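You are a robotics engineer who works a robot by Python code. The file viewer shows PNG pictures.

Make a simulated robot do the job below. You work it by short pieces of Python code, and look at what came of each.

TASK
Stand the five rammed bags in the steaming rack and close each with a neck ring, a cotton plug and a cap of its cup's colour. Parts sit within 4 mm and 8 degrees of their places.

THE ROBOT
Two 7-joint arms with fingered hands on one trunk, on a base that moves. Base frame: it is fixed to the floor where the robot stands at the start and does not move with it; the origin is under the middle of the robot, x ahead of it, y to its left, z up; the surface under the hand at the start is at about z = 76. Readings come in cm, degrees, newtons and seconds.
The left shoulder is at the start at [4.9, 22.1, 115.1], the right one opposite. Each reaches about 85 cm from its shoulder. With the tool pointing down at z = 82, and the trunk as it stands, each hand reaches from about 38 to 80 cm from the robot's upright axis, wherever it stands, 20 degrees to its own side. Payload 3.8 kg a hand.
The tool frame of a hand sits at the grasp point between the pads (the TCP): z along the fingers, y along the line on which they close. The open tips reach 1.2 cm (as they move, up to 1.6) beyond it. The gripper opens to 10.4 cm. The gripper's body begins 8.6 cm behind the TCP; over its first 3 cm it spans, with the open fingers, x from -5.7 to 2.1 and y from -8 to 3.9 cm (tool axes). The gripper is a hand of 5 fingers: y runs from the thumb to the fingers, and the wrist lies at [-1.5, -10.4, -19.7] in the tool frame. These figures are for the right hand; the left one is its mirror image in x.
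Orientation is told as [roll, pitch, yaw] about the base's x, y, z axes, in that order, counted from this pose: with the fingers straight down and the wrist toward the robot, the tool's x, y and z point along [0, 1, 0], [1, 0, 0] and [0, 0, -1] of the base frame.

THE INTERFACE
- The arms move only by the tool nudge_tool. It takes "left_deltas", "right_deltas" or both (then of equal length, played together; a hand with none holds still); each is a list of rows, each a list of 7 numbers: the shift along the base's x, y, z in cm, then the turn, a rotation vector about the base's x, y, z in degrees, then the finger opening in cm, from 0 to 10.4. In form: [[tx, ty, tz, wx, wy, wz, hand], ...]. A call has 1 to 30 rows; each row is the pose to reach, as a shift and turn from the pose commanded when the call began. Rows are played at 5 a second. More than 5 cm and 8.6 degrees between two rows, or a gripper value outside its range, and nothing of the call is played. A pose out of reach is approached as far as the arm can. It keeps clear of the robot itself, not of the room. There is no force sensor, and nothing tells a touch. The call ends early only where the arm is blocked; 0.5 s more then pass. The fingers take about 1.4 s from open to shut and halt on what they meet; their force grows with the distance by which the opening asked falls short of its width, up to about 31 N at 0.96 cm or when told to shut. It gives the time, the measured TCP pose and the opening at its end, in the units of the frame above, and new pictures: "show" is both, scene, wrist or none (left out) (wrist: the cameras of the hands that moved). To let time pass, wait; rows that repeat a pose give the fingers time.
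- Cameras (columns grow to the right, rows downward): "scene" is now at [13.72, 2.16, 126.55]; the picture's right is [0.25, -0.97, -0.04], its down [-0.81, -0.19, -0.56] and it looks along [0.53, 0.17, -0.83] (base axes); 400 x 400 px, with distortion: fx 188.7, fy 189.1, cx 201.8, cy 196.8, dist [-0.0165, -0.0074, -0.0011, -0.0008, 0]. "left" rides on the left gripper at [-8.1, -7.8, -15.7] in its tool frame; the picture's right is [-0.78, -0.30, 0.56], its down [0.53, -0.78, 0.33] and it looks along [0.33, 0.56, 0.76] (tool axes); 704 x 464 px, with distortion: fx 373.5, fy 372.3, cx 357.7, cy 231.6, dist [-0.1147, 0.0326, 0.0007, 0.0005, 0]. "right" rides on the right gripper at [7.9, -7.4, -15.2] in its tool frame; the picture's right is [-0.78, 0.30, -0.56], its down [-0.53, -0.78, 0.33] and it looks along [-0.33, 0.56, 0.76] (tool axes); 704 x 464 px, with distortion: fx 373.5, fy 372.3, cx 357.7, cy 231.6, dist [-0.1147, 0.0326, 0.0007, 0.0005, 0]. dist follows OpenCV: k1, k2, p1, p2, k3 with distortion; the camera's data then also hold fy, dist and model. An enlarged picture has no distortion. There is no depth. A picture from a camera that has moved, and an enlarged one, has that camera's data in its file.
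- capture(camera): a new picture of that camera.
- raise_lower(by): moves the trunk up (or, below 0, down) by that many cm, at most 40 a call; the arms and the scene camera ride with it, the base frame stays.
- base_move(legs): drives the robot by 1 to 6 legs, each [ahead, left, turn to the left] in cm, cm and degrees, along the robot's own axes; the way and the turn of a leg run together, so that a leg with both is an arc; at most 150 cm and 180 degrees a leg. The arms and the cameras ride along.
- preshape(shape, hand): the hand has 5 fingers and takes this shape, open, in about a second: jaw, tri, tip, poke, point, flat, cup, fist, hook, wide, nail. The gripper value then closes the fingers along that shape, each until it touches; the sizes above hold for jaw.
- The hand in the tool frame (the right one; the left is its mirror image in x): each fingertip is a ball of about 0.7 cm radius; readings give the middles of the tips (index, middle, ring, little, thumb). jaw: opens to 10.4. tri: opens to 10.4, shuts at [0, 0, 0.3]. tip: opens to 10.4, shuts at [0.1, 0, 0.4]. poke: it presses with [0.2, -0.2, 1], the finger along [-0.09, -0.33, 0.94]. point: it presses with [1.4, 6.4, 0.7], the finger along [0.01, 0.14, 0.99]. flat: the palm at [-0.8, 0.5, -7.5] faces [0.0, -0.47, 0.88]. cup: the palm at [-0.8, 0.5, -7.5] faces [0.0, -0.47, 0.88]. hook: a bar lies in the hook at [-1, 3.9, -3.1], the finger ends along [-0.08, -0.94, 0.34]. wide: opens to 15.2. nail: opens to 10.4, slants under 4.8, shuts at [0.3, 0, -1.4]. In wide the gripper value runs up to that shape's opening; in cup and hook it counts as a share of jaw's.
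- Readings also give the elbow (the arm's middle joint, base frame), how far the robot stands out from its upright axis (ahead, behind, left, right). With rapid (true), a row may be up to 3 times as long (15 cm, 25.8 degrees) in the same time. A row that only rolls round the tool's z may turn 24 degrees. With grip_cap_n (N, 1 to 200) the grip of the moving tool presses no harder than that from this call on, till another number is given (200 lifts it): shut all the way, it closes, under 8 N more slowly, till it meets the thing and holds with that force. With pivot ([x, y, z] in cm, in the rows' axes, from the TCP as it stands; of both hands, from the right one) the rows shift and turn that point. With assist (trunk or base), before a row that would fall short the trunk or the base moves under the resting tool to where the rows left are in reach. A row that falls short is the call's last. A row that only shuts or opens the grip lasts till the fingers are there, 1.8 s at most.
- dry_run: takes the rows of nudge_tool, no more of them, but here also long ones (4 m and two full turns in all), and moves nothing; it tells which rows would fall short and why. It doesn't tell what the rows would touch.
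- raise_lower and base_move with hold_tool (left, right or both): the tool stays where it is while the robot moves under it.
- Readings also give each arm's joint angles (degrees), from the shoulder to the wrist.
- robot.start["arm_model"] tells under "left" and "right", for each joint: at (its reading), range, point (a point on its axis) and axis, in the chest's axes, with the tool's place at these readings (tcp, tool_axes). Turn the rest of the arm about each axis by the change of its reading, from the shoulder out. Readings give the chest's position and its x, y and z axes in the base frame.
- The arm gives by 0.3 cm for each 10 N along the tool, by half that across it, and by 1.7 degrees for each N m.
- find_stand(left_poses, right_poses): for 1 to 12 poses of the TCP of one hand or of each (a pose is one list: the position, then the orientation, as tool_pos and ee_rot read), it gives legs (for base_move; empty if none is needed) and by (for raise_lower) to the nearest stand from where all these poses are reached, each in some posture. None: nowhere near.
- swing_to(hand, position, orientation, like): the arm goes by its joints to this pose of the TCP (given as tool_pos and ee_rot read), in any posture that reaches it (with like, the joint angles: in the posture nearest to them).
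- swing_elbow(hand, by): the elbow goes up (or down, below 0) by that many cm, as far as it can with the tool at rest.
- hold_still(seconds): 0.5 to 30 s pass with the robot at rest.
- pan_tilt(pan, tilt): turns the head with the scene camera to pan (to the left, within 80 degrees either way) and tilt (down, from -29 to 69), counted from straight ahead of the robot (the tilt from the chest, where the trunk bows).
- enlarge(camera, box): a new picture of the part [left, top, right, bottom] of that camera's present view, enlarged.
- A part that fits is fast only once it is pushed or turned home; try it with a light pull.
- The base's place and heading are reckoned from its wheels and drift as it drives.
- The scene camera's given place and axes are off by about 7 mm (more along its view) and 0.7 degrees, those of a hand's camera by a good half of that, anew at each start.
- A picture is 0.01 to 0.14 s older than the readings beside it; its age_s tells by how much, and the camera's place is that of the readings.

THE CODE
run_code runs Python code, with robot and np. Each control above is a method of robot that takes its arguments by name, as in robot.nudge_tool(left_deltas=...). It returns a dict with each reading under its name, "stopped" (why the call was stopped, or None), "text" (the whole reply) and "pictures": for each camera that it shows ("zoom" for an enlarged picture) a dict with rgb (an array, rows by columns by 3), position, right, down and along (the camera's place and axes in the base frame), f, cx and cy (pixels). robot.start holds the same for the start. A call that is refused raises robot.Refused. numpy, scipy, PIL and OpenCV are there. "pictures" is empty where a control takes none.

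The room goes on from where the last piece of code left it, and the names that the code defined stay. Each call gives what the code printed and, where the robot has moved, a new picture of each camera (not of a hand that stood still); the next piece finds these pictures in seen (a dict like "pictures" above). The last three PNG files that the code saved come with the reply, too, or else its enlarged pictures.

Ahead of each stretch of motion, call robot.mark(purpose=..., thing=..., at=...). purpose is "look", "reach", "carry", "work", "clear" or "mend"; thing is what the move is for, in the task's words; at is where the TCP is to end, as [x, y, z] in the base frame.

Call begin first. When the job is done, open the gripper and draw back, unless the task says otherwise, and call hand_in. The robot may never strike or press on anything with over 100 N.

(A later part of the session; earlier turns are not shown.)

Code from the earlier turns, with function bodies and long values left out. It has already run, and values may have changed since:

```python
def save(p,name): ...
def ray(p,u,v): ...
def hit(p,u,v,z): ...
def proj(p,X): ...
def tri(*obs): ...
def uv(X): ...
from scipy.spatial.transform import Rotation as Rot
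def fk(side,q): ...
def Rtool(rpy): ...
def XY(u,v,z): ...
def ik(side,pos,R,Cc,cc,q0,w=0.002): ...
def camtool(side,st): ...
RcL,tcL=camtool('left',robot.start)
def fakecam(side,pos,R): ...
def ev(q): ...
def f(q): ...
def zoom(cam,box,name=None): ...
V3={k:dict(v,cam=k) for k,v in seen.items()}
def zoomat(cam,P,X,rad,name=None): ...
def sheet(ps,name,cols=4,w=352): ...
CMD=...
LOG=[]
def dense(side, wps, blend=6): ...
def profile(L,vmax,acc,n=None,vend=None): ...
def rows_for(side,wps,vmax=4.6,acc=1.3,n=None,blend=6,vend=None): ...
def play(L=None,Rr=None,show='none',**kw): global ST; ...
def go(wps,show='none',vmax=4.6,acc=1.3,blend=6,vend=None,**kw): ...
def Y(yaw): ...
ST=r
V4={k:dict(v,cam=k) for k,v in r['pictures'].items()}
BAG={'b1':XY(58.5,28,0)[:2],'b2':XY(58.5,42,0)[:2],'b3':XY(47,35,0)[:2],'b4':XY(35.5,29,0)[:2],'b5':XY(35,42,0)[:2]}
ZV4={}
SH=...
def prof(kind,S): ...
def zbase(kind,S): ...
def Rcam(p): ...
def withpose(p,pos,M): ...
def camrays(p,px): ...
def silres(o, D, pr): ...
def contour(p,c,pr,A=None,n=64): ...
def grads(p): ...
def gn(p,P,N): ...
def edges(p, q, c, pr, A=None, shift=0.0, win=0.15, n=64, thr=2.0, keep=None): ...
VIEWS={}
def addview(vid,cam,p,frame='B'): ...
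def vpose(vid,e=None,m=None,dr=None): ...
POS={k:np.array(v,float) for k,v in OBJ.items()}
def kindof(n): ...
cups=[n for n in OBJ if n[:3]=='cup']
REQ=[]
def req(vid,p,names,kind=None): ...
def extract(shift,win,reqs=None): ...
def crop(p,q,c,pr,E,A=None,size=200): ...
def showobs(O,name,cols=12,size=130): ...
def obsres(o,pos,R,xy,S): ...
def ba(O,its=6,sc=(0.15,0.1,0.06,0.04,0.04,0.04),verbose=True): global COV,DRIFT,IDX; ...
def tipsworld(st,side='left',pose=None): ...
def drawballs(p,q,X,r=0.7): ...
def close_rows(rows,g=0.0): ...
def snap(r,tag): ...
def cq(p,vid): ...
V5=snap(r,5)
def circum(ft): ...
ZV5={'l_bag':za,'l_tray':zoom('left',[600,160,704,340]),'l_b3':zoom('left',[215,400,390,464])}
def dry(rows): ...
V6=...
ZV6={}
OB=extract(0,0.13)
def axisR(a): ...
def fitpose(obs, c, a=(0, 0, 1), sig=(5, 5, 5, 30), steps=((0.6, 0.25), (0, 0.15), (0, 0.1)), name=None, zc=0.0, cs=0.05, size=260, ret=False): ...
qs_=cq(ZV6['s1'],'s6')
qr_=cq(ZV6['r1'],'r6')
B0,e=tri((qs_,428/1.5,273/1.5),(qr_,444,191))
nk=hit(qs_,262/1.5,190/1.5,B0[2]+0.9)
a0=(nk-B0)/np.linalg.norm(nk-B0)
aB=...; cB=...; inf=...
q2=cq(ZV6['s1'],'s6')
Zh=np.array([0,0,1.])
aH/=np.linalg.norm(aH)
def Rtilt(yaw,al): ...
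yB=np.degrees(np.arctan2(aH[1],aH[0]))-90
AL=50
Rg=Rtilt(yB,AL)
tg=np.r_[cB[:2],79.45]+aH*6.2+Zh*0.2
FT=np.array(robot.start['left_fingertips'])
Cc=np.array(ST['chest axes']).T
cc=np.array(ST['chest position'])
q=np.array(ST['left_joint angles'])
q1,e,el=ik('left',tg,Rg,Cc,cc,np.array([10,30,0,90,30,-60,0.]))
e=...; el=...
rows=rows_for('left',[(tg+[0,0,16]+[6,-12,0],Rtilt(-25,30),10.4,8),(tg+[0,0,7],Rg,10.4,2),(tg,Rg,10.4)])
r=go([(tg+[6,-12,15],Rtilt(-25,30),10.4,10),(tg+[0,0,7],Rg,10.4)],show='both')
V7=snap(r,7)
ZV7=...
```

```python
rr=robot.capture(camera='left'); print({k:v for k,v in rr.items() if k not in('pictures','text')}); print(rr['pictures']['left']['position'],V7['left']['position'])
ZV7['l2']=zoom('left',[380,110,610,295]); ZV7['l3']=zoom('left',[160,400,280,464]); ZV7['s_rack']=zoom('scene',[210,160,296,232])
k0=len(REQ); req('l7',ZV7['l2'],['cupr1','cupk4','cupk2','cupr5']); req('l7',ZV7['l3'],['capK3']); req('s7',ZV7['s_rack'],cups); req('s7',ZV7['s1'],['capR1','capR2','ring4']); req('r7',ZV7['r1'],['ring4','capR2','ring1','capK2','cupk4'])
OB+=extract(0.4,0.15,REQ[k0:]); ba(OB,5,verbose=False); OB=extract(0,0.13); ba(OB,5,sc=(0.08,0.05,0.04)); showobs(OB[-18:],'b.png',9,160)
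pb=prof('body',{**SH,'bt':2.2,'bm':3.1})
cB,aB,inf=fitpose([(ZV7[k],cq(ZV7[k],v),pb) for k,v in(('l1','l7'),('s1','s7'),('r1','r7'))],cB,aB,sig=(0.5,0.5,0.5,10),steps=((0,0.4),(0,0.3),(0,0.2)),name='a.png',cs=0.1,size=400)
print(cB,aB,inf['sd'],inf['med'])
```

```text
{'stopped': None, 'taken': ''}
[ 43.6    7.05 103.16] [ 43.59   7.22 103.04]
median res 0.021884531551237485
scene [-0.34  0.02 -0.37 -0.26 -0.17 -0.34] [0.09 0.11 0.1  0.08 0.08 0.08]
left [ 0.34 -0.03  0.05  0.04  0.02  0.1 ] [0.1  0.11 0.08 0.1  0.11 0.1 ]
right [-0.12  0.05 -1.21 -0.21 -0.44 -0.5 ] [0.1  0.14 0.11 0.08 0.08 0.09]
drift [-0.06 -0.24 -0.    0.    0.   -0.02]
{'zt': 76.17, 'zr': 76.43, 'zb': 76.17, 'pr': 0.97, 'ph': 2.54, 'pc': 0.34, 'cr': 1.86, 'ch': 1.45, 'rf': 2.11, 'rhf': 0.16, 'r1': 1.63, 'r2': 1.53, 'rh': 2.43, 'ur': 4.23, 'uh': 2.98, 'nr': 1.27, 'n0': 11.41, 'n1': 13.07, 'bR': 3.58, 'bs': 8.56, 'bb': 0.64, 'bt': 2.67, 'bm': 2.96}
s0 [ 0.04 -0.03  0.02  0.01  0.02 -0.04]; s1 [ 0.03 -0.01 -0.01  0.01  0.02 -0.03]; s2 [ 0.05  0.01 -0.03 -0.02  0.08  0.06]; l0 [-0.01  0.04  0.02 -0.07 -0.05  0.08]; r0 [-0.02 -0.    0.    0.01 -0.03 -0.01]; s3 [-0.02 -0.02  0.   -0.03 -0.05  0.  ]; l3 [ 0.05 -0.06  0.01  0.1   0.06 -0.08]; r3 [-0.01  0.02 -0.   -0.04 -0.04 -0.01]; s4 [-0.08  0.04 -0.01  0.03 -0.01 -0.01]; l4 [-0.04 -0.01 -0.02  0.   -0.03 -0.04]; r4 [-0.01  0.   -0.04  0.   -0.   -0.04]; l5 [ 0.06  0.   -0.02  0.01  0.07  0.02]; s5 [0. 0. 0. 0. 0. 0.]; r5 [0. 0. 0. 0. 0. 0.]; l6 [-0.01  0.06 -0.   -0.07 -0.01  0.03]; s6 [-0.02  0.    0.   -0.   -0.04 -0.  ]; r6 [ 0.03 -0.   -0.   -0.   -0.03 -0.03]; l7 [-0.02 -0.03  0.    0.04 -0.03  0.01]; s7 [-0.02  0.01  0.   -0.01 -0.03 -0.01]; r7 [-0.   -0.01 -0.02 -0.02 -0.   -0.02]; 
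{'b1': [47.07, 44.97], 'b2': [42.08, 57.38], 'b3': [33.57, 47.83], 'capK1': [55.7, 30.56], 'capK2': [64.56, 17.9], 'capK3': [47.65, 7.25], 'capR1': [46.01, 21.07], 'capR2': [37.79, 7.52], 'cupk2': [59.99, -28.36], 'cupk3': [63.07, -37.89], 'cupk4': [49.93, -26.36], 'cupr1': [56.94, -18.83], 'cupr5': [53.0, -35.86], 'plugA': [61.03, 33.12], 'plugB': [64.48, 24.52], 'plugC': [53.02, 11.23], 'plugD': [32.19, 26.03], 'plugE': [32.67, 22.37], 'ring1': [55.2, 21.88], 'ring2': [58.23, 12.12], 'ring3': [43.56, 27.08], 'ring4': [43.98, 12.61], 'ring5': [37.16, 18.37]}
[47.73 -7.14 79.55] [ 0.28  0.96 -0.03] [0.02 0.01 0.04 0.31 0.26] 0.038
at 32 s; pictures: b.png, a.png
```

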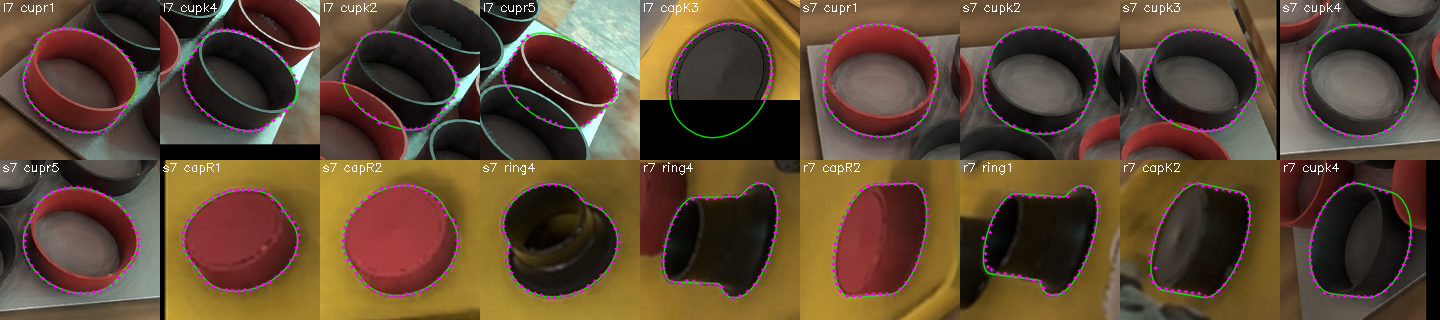

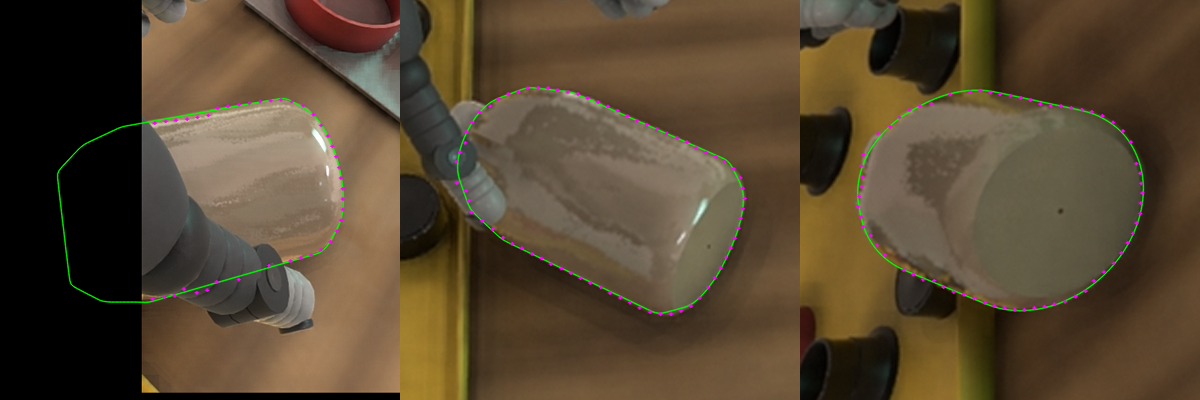

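```python
def regroup():
    global REQ
    out=[]
    for vid,p,n,kind in REQ:
        d=np.linalg.norm(VIEWS[vid]['pos']-p['position'])
        if d>0.03:
            v2=vid.rstrip('x')+'x'
            if v2 not in VIEWS: addview(v2,VIEWS[vid]['cam'],p,VIEWS[vid]['frame']); print('new',v2,d)
            vid=v2
        out.append((vid,p,n,kind))
    REQ=out
regroup(); OB=extract(0,0.13); ba(OB,5,sc=(0.08,0.05,0.04))
cs_=[]
for (cp,cR,st),Vv in zip(LOG,(V4,V5,V6,V7)):
    Rc_,tc_=camtool('left',{**st,'pictures':Vv}); cs_.append(tc_); 
    Rr_=Rcam(Vv['left']); print(tc_,cR.T@(Vv['left']['position']-cp),Rot.from_matrix((cR.T@Rr_)@RcL.T).as_rotvec(degrees=True),Rot.from_matrix(Rc_@RcL.T).as_rotvec(degrees=True))
```

```text
new l7x 0.20832666655999085
median res 0.02214586726637857
scene [-0.34  0.03 -0.37 -0.25 -0.18 -0.35] [0.09 0.11 0.1  0.08 0.08 0.08]
left [0.32 0.02 0.03 0.06 0.03 0.07] [0.1  0.11 0.09 0.1  0.11 0.1 ]
right [-0.16  0.07 -1.22 -0.21 -0.43 -0.51] [0.1  0.14 0.11 0.08 0.08 0.09]
drift [-0.05 -0.26 -0.    0.    0.   -0.03]
{'zt': 76.21, 'zr': 76.45, 'zb': 76.21, 'pr': 0.97, 'ph': 2.54, 'pc': 0.34, 'cr': 1.86, 'ch': 1.45, 'rf': 2.11, 'rhf': 0.16, 'r1': 1.62, 'r2': 1.52, 'rh': 2.43, 'ur': 4.22, 'uh': 2.99, 'nr': 1.28, 'n0': 11.41, 'n1': 13.06, 'bR': 3.57, 'bs': 8.6, 'bb': 0.64, 'bt': 2.64, 'bm': 2.93}
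s0 [ 0.03 -0.03  0.02  0.01  0.02 -0.04]; s1 [ 0.03 -0.01 -0.    0.01  0.01 -0.04]; s2 [ 0.05  0.02 -0.03 -0.02  0.08  0.05]; l0 [-0.01  0.03  0.02 -0.07 -0.05  0.09]; r0 [-0.02 -0.    0.01  0.02 -0.02 -0.01]; s3 [-0.03 -0.03  0.   -0.03 -0.05  0.01]; l3 [ 0.05 -0.06  0.01  0.11  0.06 -0.07]; r3 [-0.01  0.02 -0.02 -0.03 -0.04 -0.03]; s4 [-0.07  0.04 -0.    0.03 -0.02 -0.01]; l4 [-0.04 -0.01 -0.02 -0.   -0.03 -0.05]; r4 [-0.01 -0.   -0.04 -0.   -0.   -0.04]; l5 [ 0.06 -0.   -0.02  0.01  0.07  0.02]; s5 [0. 0. 0. 0. 0. 0.]; r5 [0. 0. 0. 0. 0. 0.]; l6 [-0.01  0.05  0.   -0.06 -0.01  0.02]; s6 [-0.02  0.    0.   -0.   -0.04  0.  ]; r6 [ 0.02 -0.   -0.   -0.   -0.03 -0.03]; l7 [0. 0. 0. 0. 0. 0.]; s7 [-0.02  0.01 -0.   -0.01 -0.03 -0.01]; r7 [-0.01 -0.   -0.02 -0.03 -0.   -0.01]; l7x [-0.03 -0.01  0.01  0.02 -0.03  0.01]; 
{'b1': [47.04, 44.93], 'b2': [42.04, 57.3], 'b3': [33.55, 47.8], 'capK1': [55.67, 30.54], 'capK2': [64.53, 17.89], 'capK3': [47.63, 7.24], 'capR1': [45.99, 21.06], 'capR2': [37.78, 7.52], 'cupk2': [59.97, -28.35], 'cupk3': [63.04, -37.87], 'cupk4': [49.91, -26.35], 'cupr1': [56.92, -18.82], 'cupr5': [52.98, -35.84], 'plugA': [60.99, 33.1], 'plugB': [64.45, 24.51], 'plugC': [53.0, 11.23], 'plugD': [32.17, 26.01], 'plugE': [32.66, 22.36], 'ring1': [55.18, 21.87], 'ring2': [58.21, 12.11], 'ring3': [43.54, 27.06], 'ring4': [43.96, 12.6], 'ring5': [37.15, 18.36]}
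[ -8.1   -7.79 -15.66] [ -8.17  -7.74 -15.38] [ 0.31  0.24 -0.22] [ 0.31  0.04 -0.12]
[ -8.13  -7.84 -15.64] [ -8.34  -7.78 -15.75] [ 0.13  0.26 -0.21] [ 0.13  0.06 -0.11]
[ -8.12  -7.75 -15.65] [ -8.13  -7.58 -15.5 ] [ 0.11 -0.1   0.07] [0.11 0.1  0.07]
[ -8.03  -7.79 -15.61] [ -8.37  -7.93 -15.52] [-0.23  0.36  0.03] [ 0.23  0.25 -0.11]
at 32 s; pictures: none, as the robot has not moved
```

```python
tcL=np.array([-8.1,-7.79,-15.66]); RcL=Rot.from_rotvec([0.17,0.09,-0.05],degrees=True).as_matrix()@RcL
u_,_,vt_=np.linalg.svd(RcL); RcL=u_@vt_
def tcp(p):
    R=Rcam(p)@RcL.T; return np.array(p['position'])-R@tcL,R
aH=np.array([aB[0],aB[1],0]); aH/=np.linalg.norm(aH)
tg=np.r_[cB[:2],79.45]+aH*6.2+Zh*0.1+[0.05,0.15,-0.15]
robot.mark(purpose='mend',thing='dropped rammed bag',at=tg.tolist())
rows=rows_for('left',[(tg,Rg,10.2)],vmax=2.2,acc=0.9,vend=0.4)
r=play(close_rows(rows),show='both',grip_cap_n=200); print(r['left_fingertips']); V8=snap(r,8); print(tcp(V8['left'])[0],tg)
ZV8={'l1':zoom('left',[200,150,560,400],'a.png'),'s1':zoom('scene',[130,160,210,240],'b.png'),'r1':zoom('right',[70,285,230,395],'c.png')}
```

```text
t 35.9 L [49.53, -1.18, 79.47] [-49.9, -0.2, -15.8] gap 7.39 dev [ 0.04 -0.14  0.07] [ 0.04 -0.22  0.16] stopped None
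[[-0.56, 3.82, 0.5], [1.07, 3.56, 0.46], [2.88, 3.29, -0.01], [4.29, 3.41, -1.17], [-0.12, -4.31, 0.52]]
[49.54 -1.29 79.44] [49.49 -1.04 79.4 ]
at 36 s; pictures: scene, left, a.png, b.png, c.png
```

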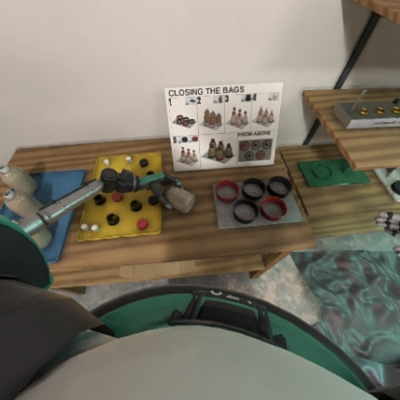

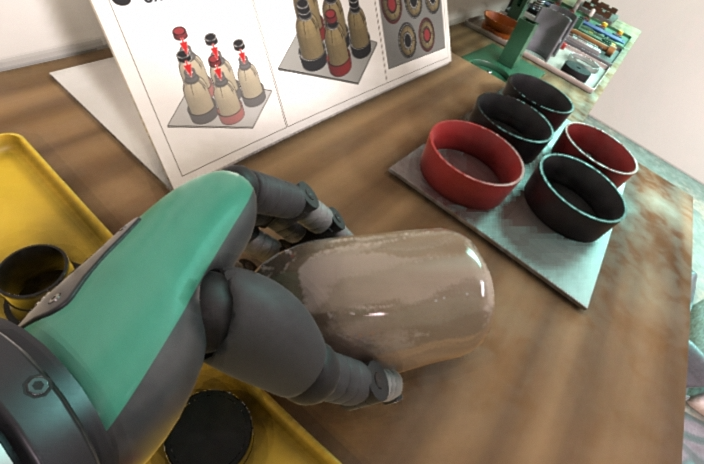

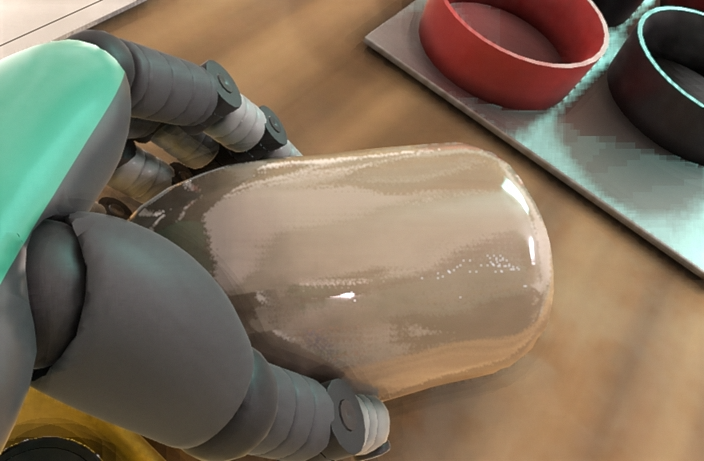

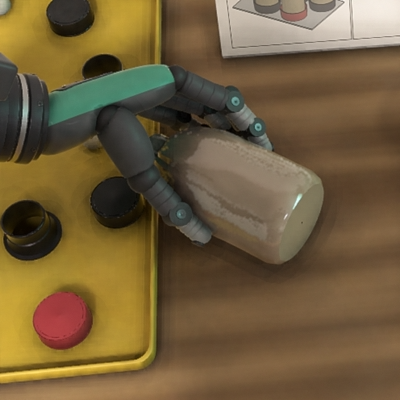

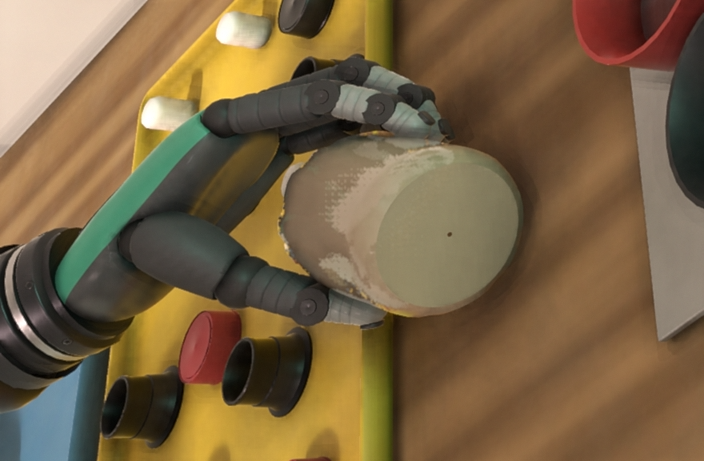

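```python
c1,a1,inf=fitpose([(ZV8[k],cq(ZV8[k],v),pb) for k,v in(('l1','l8'),('s1','s8'),('r1','r8'))],cB,aB,sig=(1,1,1,10),steps=((0.6,0.4),(0,0.3),(0,0.2)),cs=0.1)
t8,R8=tcp(V8['left']); print('in hand',R8.T@(c1+a1*6.2-t8),R8.T@a1)
p0=CMD['left'][0].copy(); mid=np.array([50.5,-7.5,87.5])
robot.mark(purpose='mend',thing='dropped rammed bag',at=mid.tolist())
rows=rows_for('left',[(p0+[0,0,5.5],Rtilt(yB,AL-8),0,4),(p0*0.5+mid*0.5+[0,0,3.6],Rtilt(-30,5),0,20),(mid,Rtilt(-45,AL-90),0)],vmax=3.6,acc=0.9)
if dry(rows):
    r=play(rows,show='both'); print(r['left_fingertips'],r['left_joint angles']); V9=snap(r,9)
    def bagviews(Vv,c,a,rad=8.5):
        out=[]
        for cam in('left','scene','right'):
            z=zoomat(cam,Vv[cam],np.array(c)+np.array(a)*6.3,rad)
            if z is not None: out.append((z,cq(z,Vv[cam]['vid']),pb))
        return out
    t9,R9=tcp(V9['left']); cp=t9+R9@R8.T@(c1-t8); ap=R9@R8.T@a1
    o9=bagviews(V9,cp,ap); c2,a2,inf=fitpose(o9,cp,ap,sig=(1,1,1,10),steps=((0.8,0.4),(0,0.3),(0,0.2)),cs=0.1,name='a.png',size=400,zc=6)
    print('in hand',R9.T@(c2+a2*6.2-t9),R9.T@a2,'axis',a2,c2)
```

```text
in hand [ 0.06 -0.25  0.16] [ 0.66  0.   -0.75]
20 every row is in reach
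t 40.4 L [50.49, -7.64, 87.54] [39.7, 0.0, -45.2] gap 7.33 dev [-0.01 -0.14  0.04] [-0.21  0.21 -0.2 ] stopped None
[[-0.64, 3.6, 0.45], [1.07, 3.56, 0.46], [2.69, 3.21, 0.01], [4.29, 3.41, -1.17], [0.03, -4.36, 0.45]] [28.8, 47.1, -63.2, 123.5, -4.7, -67.4, 16.2]
in hand [-0.08 -0.31  0.4 ] [ 0.67  0.03 -0.74] axis [0.05 0.01 1.  ] [50.09 -7.35 80.94]
at 40 s; pictures: scene, left, a.png
```

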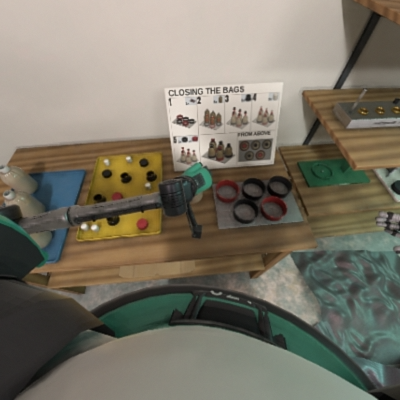

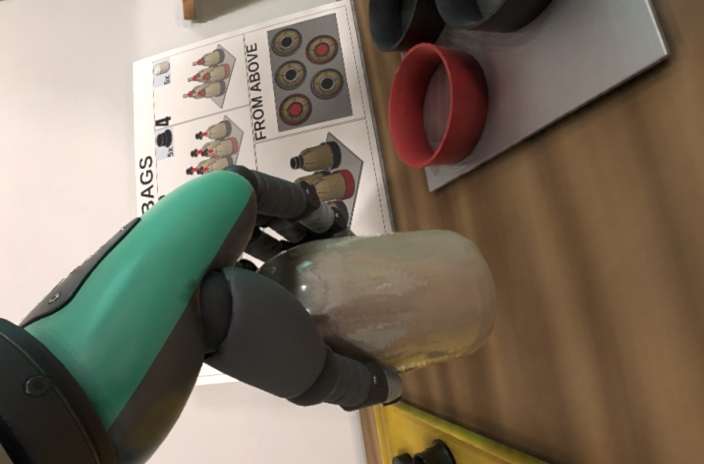

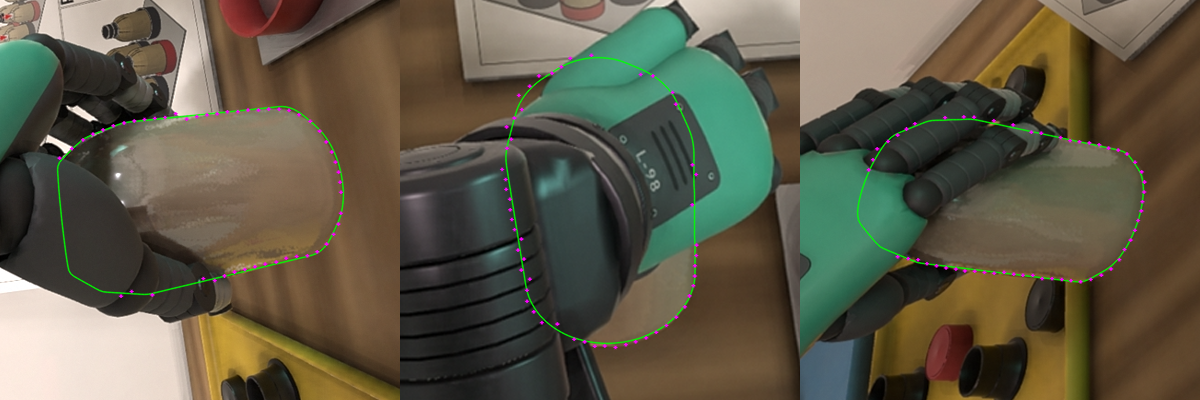

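```python
def toolfor(ch,ah,Rn,cw):
    # tool pose that puts the held thing's base point (tool frame ch, axis ah) at cw, upright, near the orientation Rn
    R=axisR(Rn@ah).T@Rn; return np.array(cw,float)-R@ch,R
ch=R9.T@(c2-t9); ah=R9.T@a2
hv,Rh=toolfor(ch,ah,Rtilt(-65,AL-90),np.r_[POS['cupk3'],80.4])
p0=CMD['left'][0].copy()
robot.mark(purpose='carry',thing='rammed bag',at=(hv-[0,0,3.9]).tolist())
rows=rows_for('left',[((p0+hv)/2+[0,0,2.5],Rot.from_matrix([CMD['left'][1],Rh]).mean().as_matrix(),0,20),(hv,Rh,0)],vmax=4,acc=1.0)
if dry(rows):
    r=play(rows,show='both'); print(r['left_fingertips'],r['left_joint angles']); V10=snap(r,10)
    t,R=tcp(V10['left']); cp=t+R@ch; ap=R@ah
    o=bagviews(V10,cp,ap); c3,a3,inf=fitpose(o,cp,ap,sig=(1,1,1,10),steps=((0.5,0.3),(0,0.25),(0,0.2)),cs=0.1,name='a.png',size=450,zc=6)
    print('in hand',R.T@(c3+a3*6.2-t),R.T@a3,'axis',a3,c3,POS['cupk3']); save(V10['right'],'b.png')
```

```text
13 every row is in reach
t 43.5 L [62.95, -38.44, 86.96] [42.3, -1.5, -65.0] gap 7.32 dev [-0.03 -0.21 -0.  ] [0.09 0.1  0.03] stopped None
[[-0.64, 3.6, 0.45], [1.07, 3.56, 0.46], [2.69, 3.21, 0.01], [4.29, 3.41, -1.17], [0.03, -4.36, 0.45]] [55.3, -6.4, -79.1, 61.8, 3.3, -48.7, 7.3]
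in hand [-0.28 -0.47  0.21] [ 0.62 -0.   -0.79] axis [-0.08 -0.01  1.  ] [ 63.06 -37.97  80.39] [ 63.04 -37.87]
at 44 s; pictures: scene, left, a.png, b.png
```

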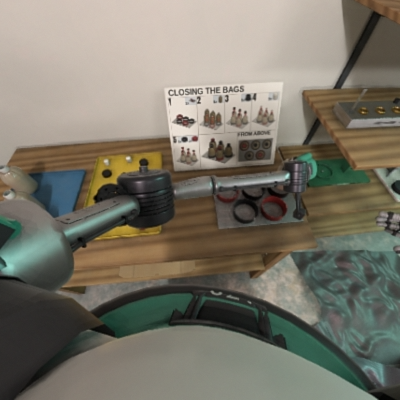

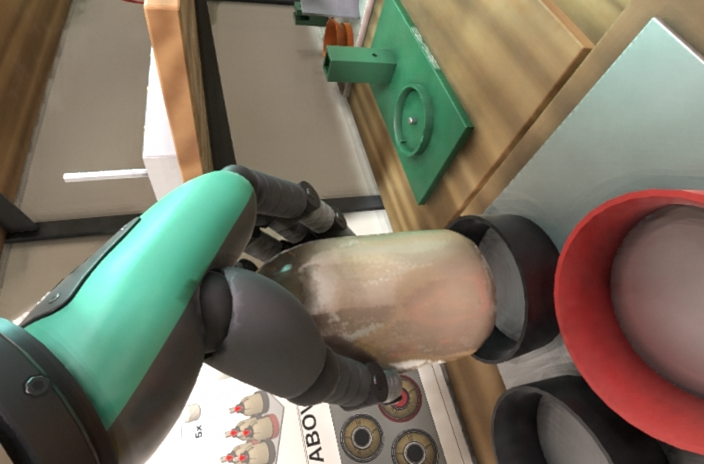

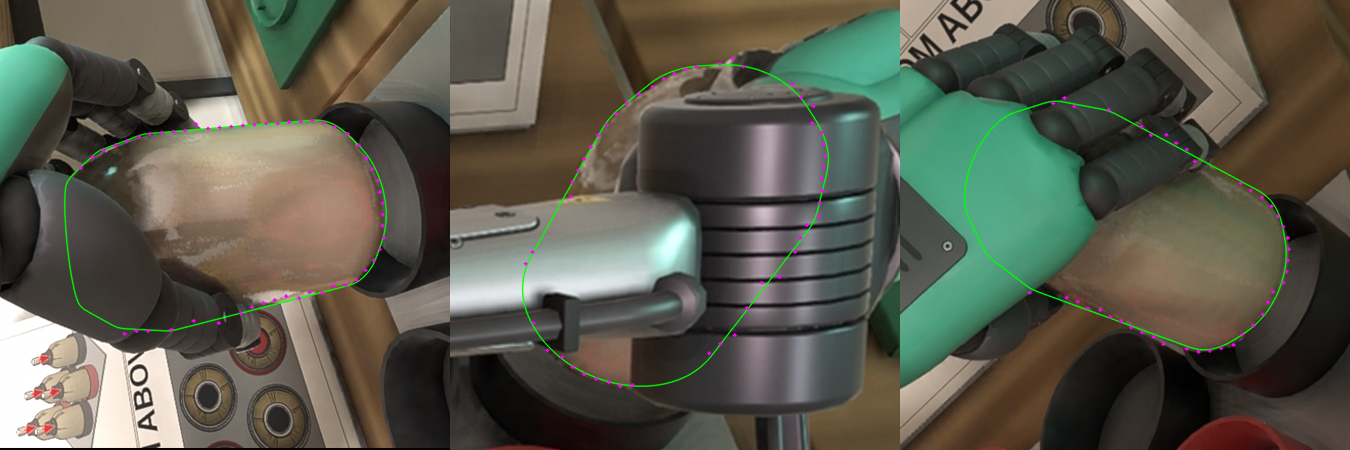

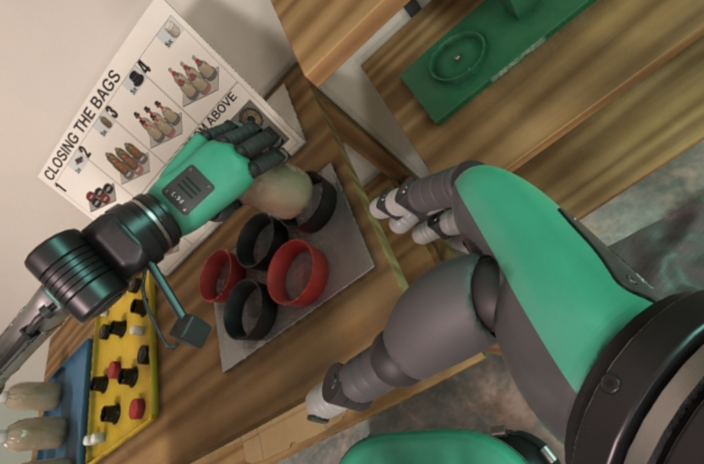

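```python
ch=np.array([-4.13,-0.42,4.97]); ah=np.array([0.645,0.005,-0.765]); ah/=np.linalg.norm(ah)
t,R=tcp(V10['left']); print('now',t+R@ch,R@ah)
def aim(ch,ah,t,R,cw):
    # commanded pose that brings the held thing from its measured pose to cw, upright
    Q=axisR(R@ah).T; tn=np.array(cw,float)-Q@R@ch
    return CMD['left'][0]+tn-t, Q@CMD['left'][1]
p1,R1=aim(ch,ah,t,R,np.r_[POS['cupk3'],79.6]); p2,R2=aim(ch,ah,t,R,np.r_[POS['cupk3'],76.4])
robot.mark(purpose='carry',thing='rammed bag',at=p2.tolist())
rows=rows_for('left',[(p1,R1,0,0.5),(p2,R2,0)],vmax=1.3,acc=0.6,vend=0.25)
r=play(rows,show='both'); V11=snap(r,11); t,R=tcp(V11['left']); print(t-p2,t+R@ch,R@ah)
o=bagviews(V11,t+R@ch,R@ah); sheet([x[0] for x in o],'a.png',3,500)
```

```text
now [ 62.99 -38.04  80.46] [-0.05  0.    1.  ]
t 45.1 L [63.36, -38.29, 83.17] [40.2, -0.7, -65.0] gap 7.32 dev [ 0.03 -0.23  0.27] [-0.16 -0.27 -0.01] stopped None
[-0.04 -0.17  0.19] [ 63.2  -37.89  76.63] [-0.  0.  1.]
at 45 s; pictures: scene, left, a.png
```

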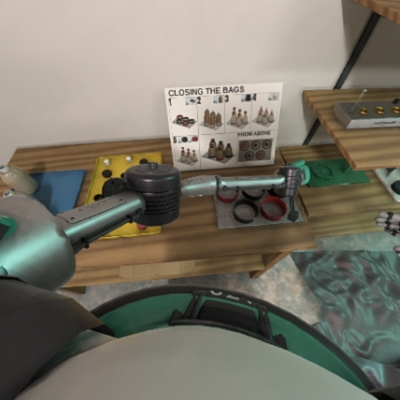

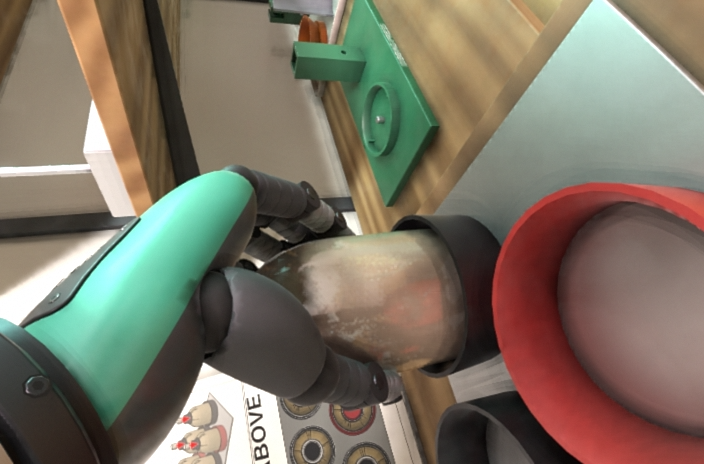

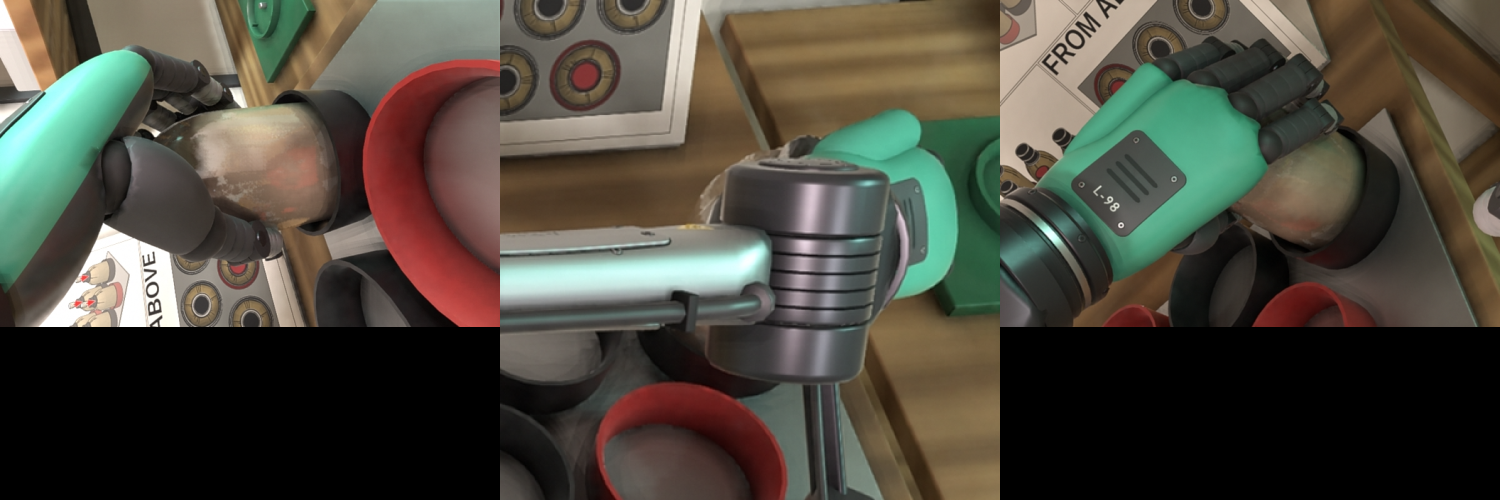

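```python
z=ZV4['s_bags2']; c,a,inf=fitpose([(z,cq(z,'s4'),pb)],np.r_[BAG['b4'],76.2],sig=(2,2,0.01,0.01),steps=((1.5,0.4),(0,0.3)),cs=0.1,name='a.png',size=300); print(c,BAG['b4'],BAG['b5']); POS['b4']=c[:2]
def open_rows(rows,g):
    return np.vstack([[0,0,0,0,0,0,g],rows])
def bagtool(xy,yaw,z): return np.r_[xy,z]-Y(yaw)@np.array([0.4,-0.1,0])
p0=CMD['left'][0].copy(); R0_=CMD['left'][1]; hv=bagtool(POS['b4'],50,92.5)
robot.mark(purpose='clear',thing='rammed bag',at=(p0+[0,0,10]).tolist())
CMD['left'][2]=10.0
rows=rows_for('left',[(p0+[0,0,11.5],R0_,10,5),([47,0,97],Rtilt(-5,-12),10,25),(hv+[0,0,2.5],Y(50),10,4),(hv,Y(50),10)],vmax=4.8,acc=1.4)
print(len(rows))
if dry(open_rows(rows,10.0)):
    rows=open_rows(rows,10.0); print(rows[:6])
```

```text
[24.85 38.64 76.2 ] [25.   38.42] [20.57 50.65]
24
25 left hand would fall short: row 15, 16, 17, 18, 19, 20, 21, 22, 23, 24, 25 (row 15: joint 4 at its end (1 is at the shoulder); short by 0.6 cm and 1.0 degrees; another posture of the arm reaches the last pose; with assist the robot looks for a place from which the rows are in reach)
at 45 s; pictures: scene, a.png
```

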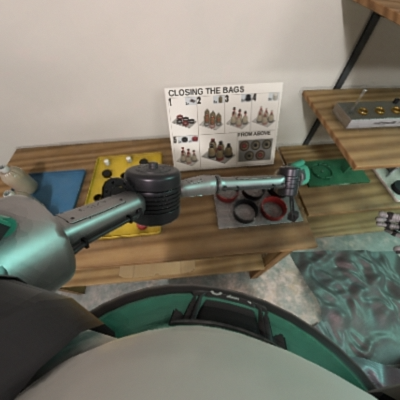

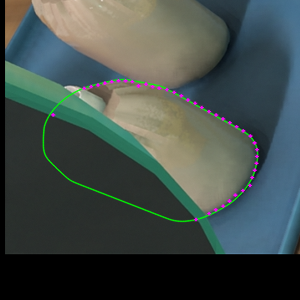

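```python
rows=rows_for('left',[(p0+[0,0,11.5],R0_,10,5),([52,18,96],Rtilt(15,-5),10,30),(hv+[0,0,2.5],Y(50),10,4),(hv,Y(50),10)],vmax=4.8,acc=1.4)
rows=open_rows(rows,10.0)
if dry(rows):
    r=play(rows[:1]); 
    robot.mark(purpose='reach',thing='rammed bag',at=bagtool(POS['b4'],50,83.6).tolist())
    r=play(rows[1:],show='both'); print(r['left_joint angles'],r['left_elbow']); V12=snap(r,12); save(V12['right'],'b.png')
```

```text
25 every row is in reach
t 46.9 L [63.59, -38.13, 83.07] [40.2, -0.5, -65.1] gap 9.83 dev [ 0.26 -0.07  0.17] [ 0.02 -0.19 -0.11] stopped None
t 52.0 L [25.17, 38.5, 92.53] [-0.2, -0.1, 49.9] gap 9.83 dev [-0.05  0.04  0.03] [-0.05 -0.22 -0.1 ] stopped None
[48.7, 131.9, -95.6, 125.4, 28.8, -25.3, 96.2] [-4.0, 24.93, 136.58]
at 52 s; pictures: scene, left, b.png
```

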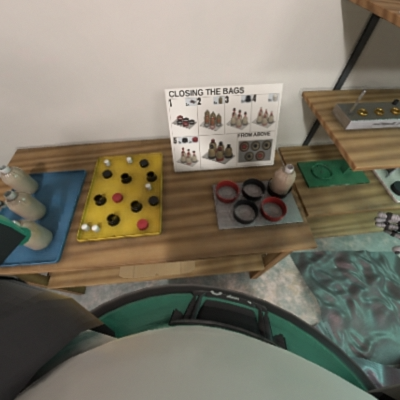

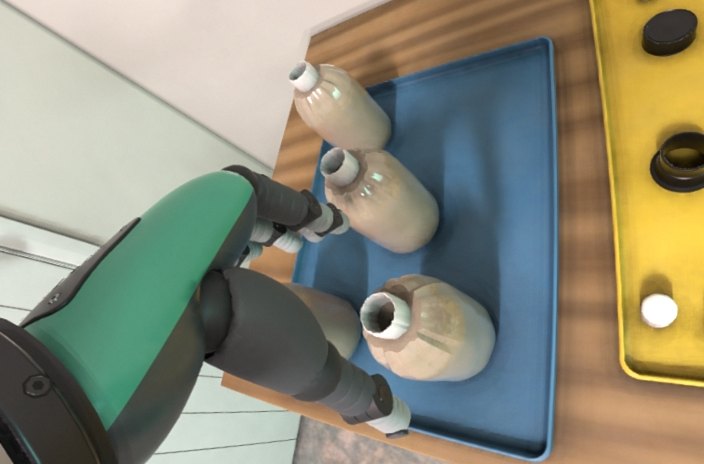

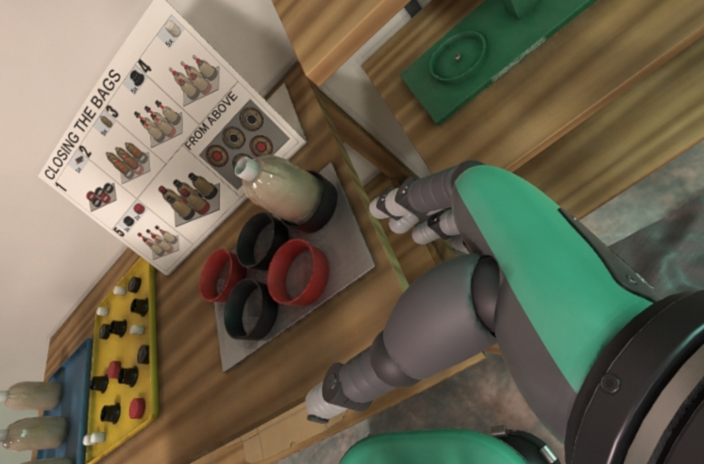

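```python
def Z(cam,X,rad,Vv):
    z=zoomat(cam,Vv[cam],X,rad)
    if z is None: return None
    vid=Vv[cam]['vid']
    if np.linalg.norm(VIEWS[vid]['pos']-z['position'])>0.03:
        print('pose moved',cam,z['position']-VIEWS[vid]['pos']); addview(vid,cam,z)
    z['vid']=vid; return z
def fitneck(xy,zb,Vv,cams,name=None,sh=0.7,zsig=0.3,rad=2.4):
    pn=prof('neck',SH); obs=[]
    for cam in cams:
        z=Z(cam,np.r_[xy,zb+12.3],rad,Vv)
        if z is not None: q=cq(z,z['vid']); obs+=[(z,q,pn)]
    c,a,inf=fitpose(obs,np.r_[xy,zb],sig=(2,2,zsig,0.01),steps=((sh,0.2),(0,0.12),(0,0.1)),name=name); return c,inf,obs
k0=len(REQ); ims=[]
for n in('b4','b3','b2'):
    c,inf,obs=fitneck(POS[n],SH['zb'],V12,['left'],zsig=0.02); print(n,c,POS[n]); POS[n]=c[:2]; ims+=inf['ims']; req('l12',obs[0][0],[n],'neck')
for n in('plugD','ring3','capK1'):
    z=Z('left',np.r_[POS[n],77.3],2.6,V12); req('l12',z,[n])
z=Z('left',np.r_[POS['b4'],82],6,V12); req('l12',z,['b4'],'body')
z=zoom('scene',[210,155,300,232]); req('s12',z,['cupr1','cupk4','cupr5','cupk2']); z=zoom('scene',[76,178,162,244]); req('s12',z,['plugD','plugE','ring3','ring4','ring5','capR1','capR2','capK3','plugC']); z=zoom('scene',[0,160,90,250]); req('s12',z,['b3'],'neck')
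z=zoom('right',[150,160,400,350]); req('r12',z,['cupr5','cupk4','cupr1'])
OB+=extract(0.4,0.15,REQ[k0:]); ba(OB,5,verbose=False); OB=extract(0,0.13); ba(OB,5,sc=(0.08,0.05,0.04)); showobs(OB[-24:],'b.png',8,160)
c,inf,obs=fitneck(POS['cupk3'],SH['zr'],V12,['scene','right']); print('placed',c,c[:2]-POS['cupk3'],inf['sd']); ims+=inf['ims']; sheet(ims,'a.png',5,260)
```

```text
b4 [24.81 38.81 76.21] [24.85 38.64]
b3 [33.44 47.87 76.21] [33.55 47.8 ]
b2 [42.18 58.22 76.21] [42.04 57.3 ]
median res 0.021765844298394954
scene [-0.33  0.06 -0.43 -0.24 -0.2  -0.34] [0.09 0.11 0.1  0.07 0.08 0.08]
left [ 0.33  0.01 -0.06  0.05  0.02  0.11] [0.09 0.1  0.08 0.09 0.09 0.09]
right [-0.18  0.12 -1.29 -0.19 -0.43 -0.5 ] [0.1  0.13 0.11 0.07 0.07 0.09]
drift [-0.05 -0.29 -0.    0.    0.   -0.02]
{'zt': 76.28, 'zr': 76.5, 'zb': 76.27, 'pr': 0.97, 'ph': 2.54, 'pc': 0.34, 'cr': 1.86, 'ch': 1.45, 'rf': 2.11, 'rhf': 0.16, 'r1': 1.62, 'r2': 1.53, 'rh': 2.42, 'ur': 4.2, 'uh': 3.01, 'nr': 1.28, 'n0': 11.44, 'n1': 13.05, 'bR': 3.57, 'bs': 8.54, 'bb': 0.65, 'bt': 2.55, 'bm': 2.92}
s0 [ 0.04 -0.04  0.01  0.01  0.02 -0.03]; s1 [ 0.02 -0.02 -0.01  0.02  0.   -0.05]; s2 [ 0.06  0.02 -0.03 -0.03  0.1   0.06]; l0 [-0.01  0.04  0.03 -0.08 -0.06  0.08]; r0 [-0.01 -0.    0.01  0.02 -0.01 -0.01]; s3 [-0.01 -0.02  0.01 -0.03 -0.04  0.01]; l3 [ 0.05 -0.06  0.01  0.1   0.06 -0.09]; r3 [-0.    0.02 -0.01 -0.03 -0.03 -0.03]; s4 [-0.05  0.04  0.    0.03 -0.02 -0.01]; l4 [-0.05  0.01 -0.02 -0.02 -0.06 -0.05]; r4 [-0.02 -0.   -0.04 -0.01 -0.01 -0.04]; l5 [ 0.05  0.01 -0.01 -0.    0.05  0.03]; s5 [0. 0. 0. 0. 0. 0.]; r5 [0. 0. 0. 0. 0. 0.]; l6 [ 0.    0.04  0.02 -0.04  0.    0.02]; s6 [-0.01  0.01  0.01 -0.   -0.03  0.  ]; r6 [ 0.01 -0.   -0.   -0.   -0.04 -0.04]; l7 [0. 0. 0. 0. 0. 0.]; s7 [-0.01  0.01  0.01 -0.01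 -0.03 -0.  ]; r7 [-0.02 -0.   -0.02 -0.04  0.   -0.01]; l7x [-0.05  0.01 -0.01  0.01 -0.03  0.  ]; l8 [0. 0. 0. 0. 0. 0.]; s8 [0. 0. 0. 0. 0. 0.]; r8 [0. 0. 0. 0. 0. 0.]; l9 [0. 0. 0. 0. 0. 0.]; s9 [0. 0. 0. 0. 0. 0.]; r9 [0. 0. 0. 0. 0. 0.]; l10 [0. 0. 0. 0. 0. 0.]; s10 [0. 0. 0. 0. 0. 0.]; r10 [0. 0. 0. 0. 0. 0.]; l11 [0. 0. 0. 0. 0. 0.]; s11 [0. 0. 0. 0. 0. 0.]; r11 [0. 0. 0. 0. 0. 0.]; l12 [ 0.04 -0.04 -0.02  0.03  0.03  0.05]; s12 [-0.05  0.   -0.03 -0.01 -0.02 -0.02]; r12 [ 0.02  0.   -0.01  0.01 -0.01  0.01]; 
{'b1': [46.99, 44.9], 'b2': [42.26, 58.08], 'b3': [33.51, 47.76], 'b4': [24.86, 38.72], 'capK1': [55.62, 30.5], 'capK2': [64.46, 17.85], 'capK3': [47.57, 7.21], 'capR1': [45.94, 21.02], 'capR2': [37.72, 7.48], 'cupk2': [59.91, -28.35], 'cupk3': [62.98, -37.87], 'cupk4': [49.85, -26.35], 'cupr1': [56.86, -18.83], 'cupr5': [52.91, -35.83], 'plugA': [60.94, 33.06], 'plugB': [64.39, 24.47], 'plugC': [52.94, 11.19], 'plugD': [32.12, 25.96], 'plugE': [32.61, 22.31], 'ring1': [55.12, 21.84], 'ring2': [58.15, 12.08], 'ring3': [43.49, 27.02], 'ring4': [43.91, 12.57], 'ring5': [37.09, 18.32]}
placed [ 63.12 -37.79  76.36] [0.14 0.08] [0.02 0.01 0.01 0.01 0.01]
at 52 s; pictures: b.png, a.png
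```

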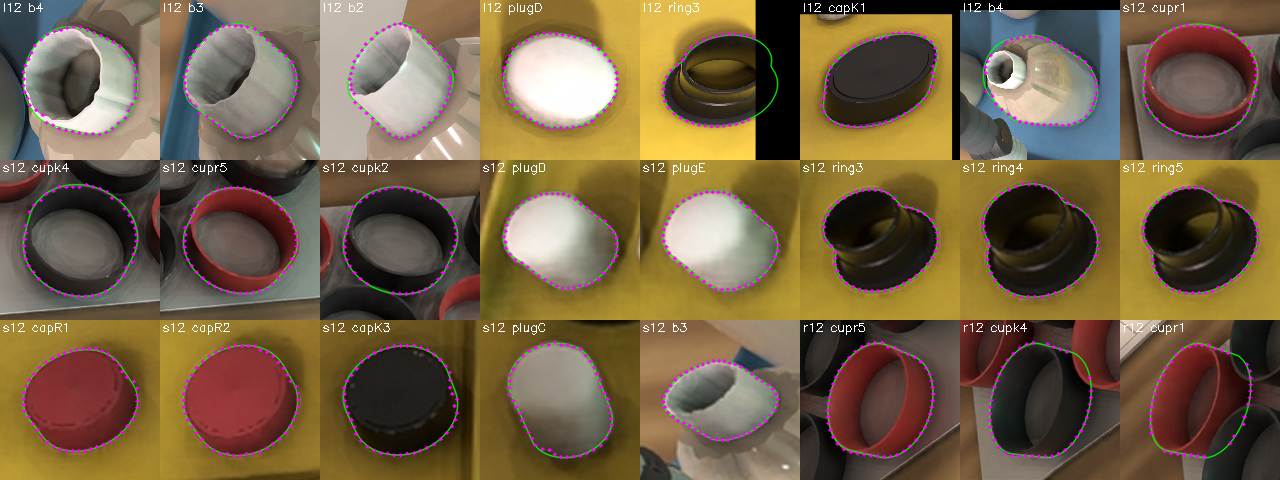

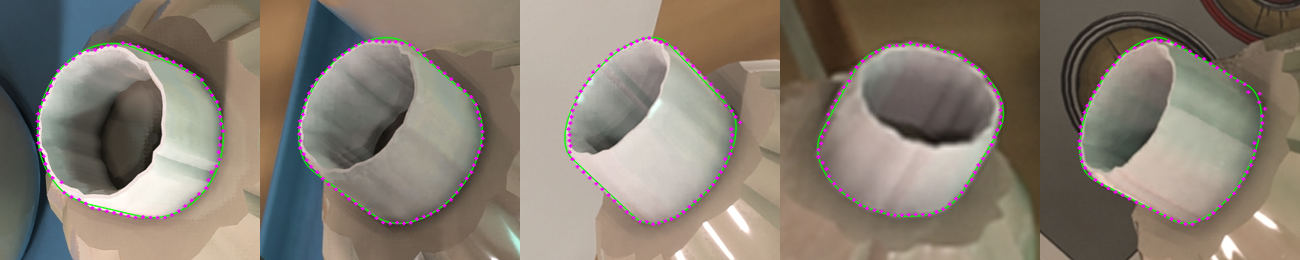

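```python
NECK={'cupk3':c}
TAG=[12]
def look(r):
    TAG[0]+=1; return snap(r,TAG[0])
def grab_bag(n,yaw,Vv,z=83.7):
    t,R=tcp(Vv['left']); tg=bagtool(POS[n],yaw,z); cm=tg+(CMD['left'][0]-t)
    robot.mark(purpose='reach',thing='rammed bag',at=tg.tolist())
    rows=rows_for('left',[(cm,Y(yaw),9.8)],vmax=2.6,acc=0.9,vend=0.4)
    r=play(close_rows(rows),show='both',grip_cap_n=200); print(r['left_fingertips']); Vn=look(r); t,R=tcp(Vn['left']); print('tcp err',t-tg)
    z=Z('left',np.r_[POS[n],83],7,Vn); q=cq(z,z['vid'])
    im=crop(z,q,np.r_[POS[n],SH['zb']],pb,np.zeros((0,2)),size=500); im2=crop(z,q,np.r_[POS[n],SH['zb']],prof('neck',SH),np.zeros((0,2)),size=500); sheet([im,im2],'a.png',2,500)
    return Vn,R.T@(np.r_[POS[n],SH['zb']]-t),R.T@Zh,z
V13,ch,ah,zg=grab_bag('b4',50,V12); print(ch,ah)
```

```text
t 55.4 L [25.25, 38.44, 83.83] [-0.1, -0.2, 49.9] gap 7.05 dev [-0.08 -0.09  0.12] [ 0.09 -0.21 -0.1 ] stopped None
[[-0.63, 4.02, 0.4], [1.14, 4.21, 0.4], [2.72, 3.42, -0.02], [4.33, 1.42, -1.25], [-0.09, -4.4, 0.3]]
tcp err [ 0.22 -0.24  0.14]
[ 0.74 -0.07  7.57] [-0.  0. -1.]
at 55 s; pictures: scene, left, a.png
```

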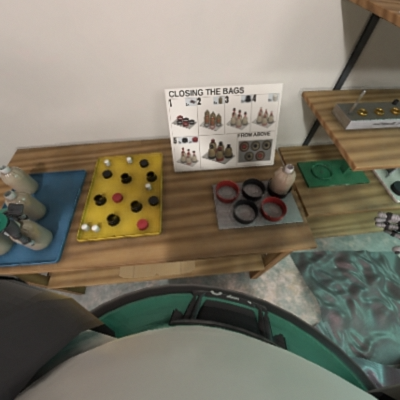

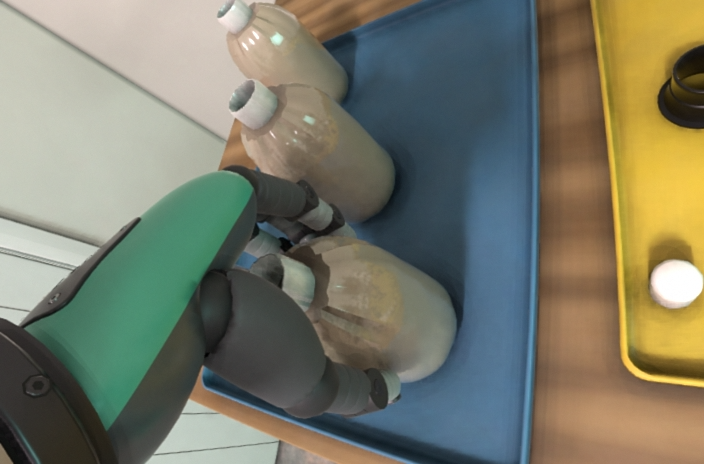

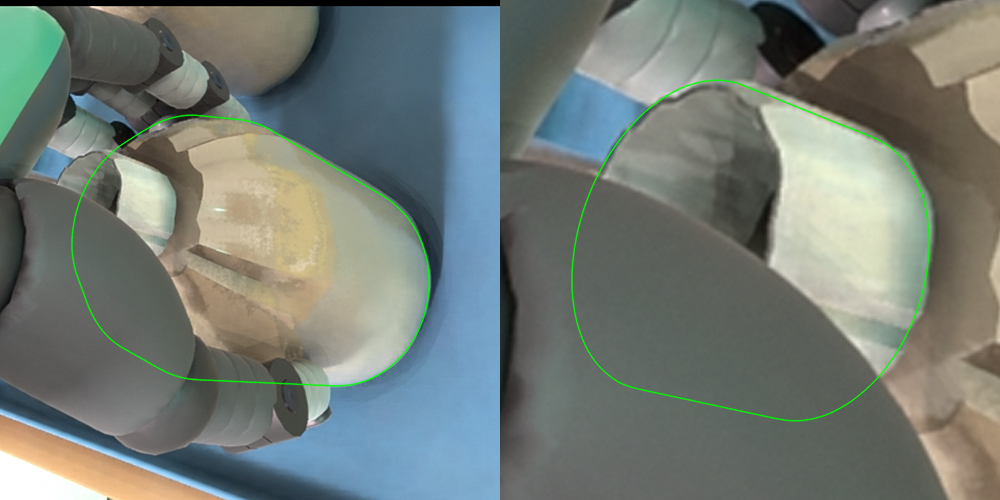

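```python
p0=CMD['left'][0].copy()
hv,Rh=toolfor(ch,ah,Y(-85),np.r_[POS['cupr5'],80.5])
robot.mark(purpose='carry',thing='rammed bag',at=(hv-[0,0,4]).tolist())
r=go([(p0+[0,0,4.5],Y(50),0,2),(p0+[1.5,-1,6],Y(48),0)],vmax=2.5,acc=0.9,show='both'); print(r['left_fingertips']); V14=look(r)
def inhand_check(Vv,ch,ah,name='a.png'):
    t,R=tcp(Vv['left']); c=t+R@ch; a=R@ah; z=Z('left',c+a*6.8,7,Vv); q=cq(z,z['vid']); A=axisR(a)
    sheet([crop(z,q,c,pb,np.zeros((0,2)),A,500),crop(z,q,c,prof('neck',SH),np.zeros((0,2)),A,500)],name,2,500); return z
z=inhand_check(V14,ch,ah)
```

```text
t 57.0 L [26.68, 37.67, 89.64] [-0.2, -0.2, 48.1] gap 5.62 dev [-0.15  0.14 -0.07] [ 0.02 -0.28  0.1 ] stopped None
[[-0.63, 3.91, 0.36], [1.11, 4.07, 0.43], [2.78, 3.5, 0.01], [4.36, 3.51, -1.21], [-0.08, -3.85, 0.3]]
at 57 s; pictures: scene, left, a.png
```

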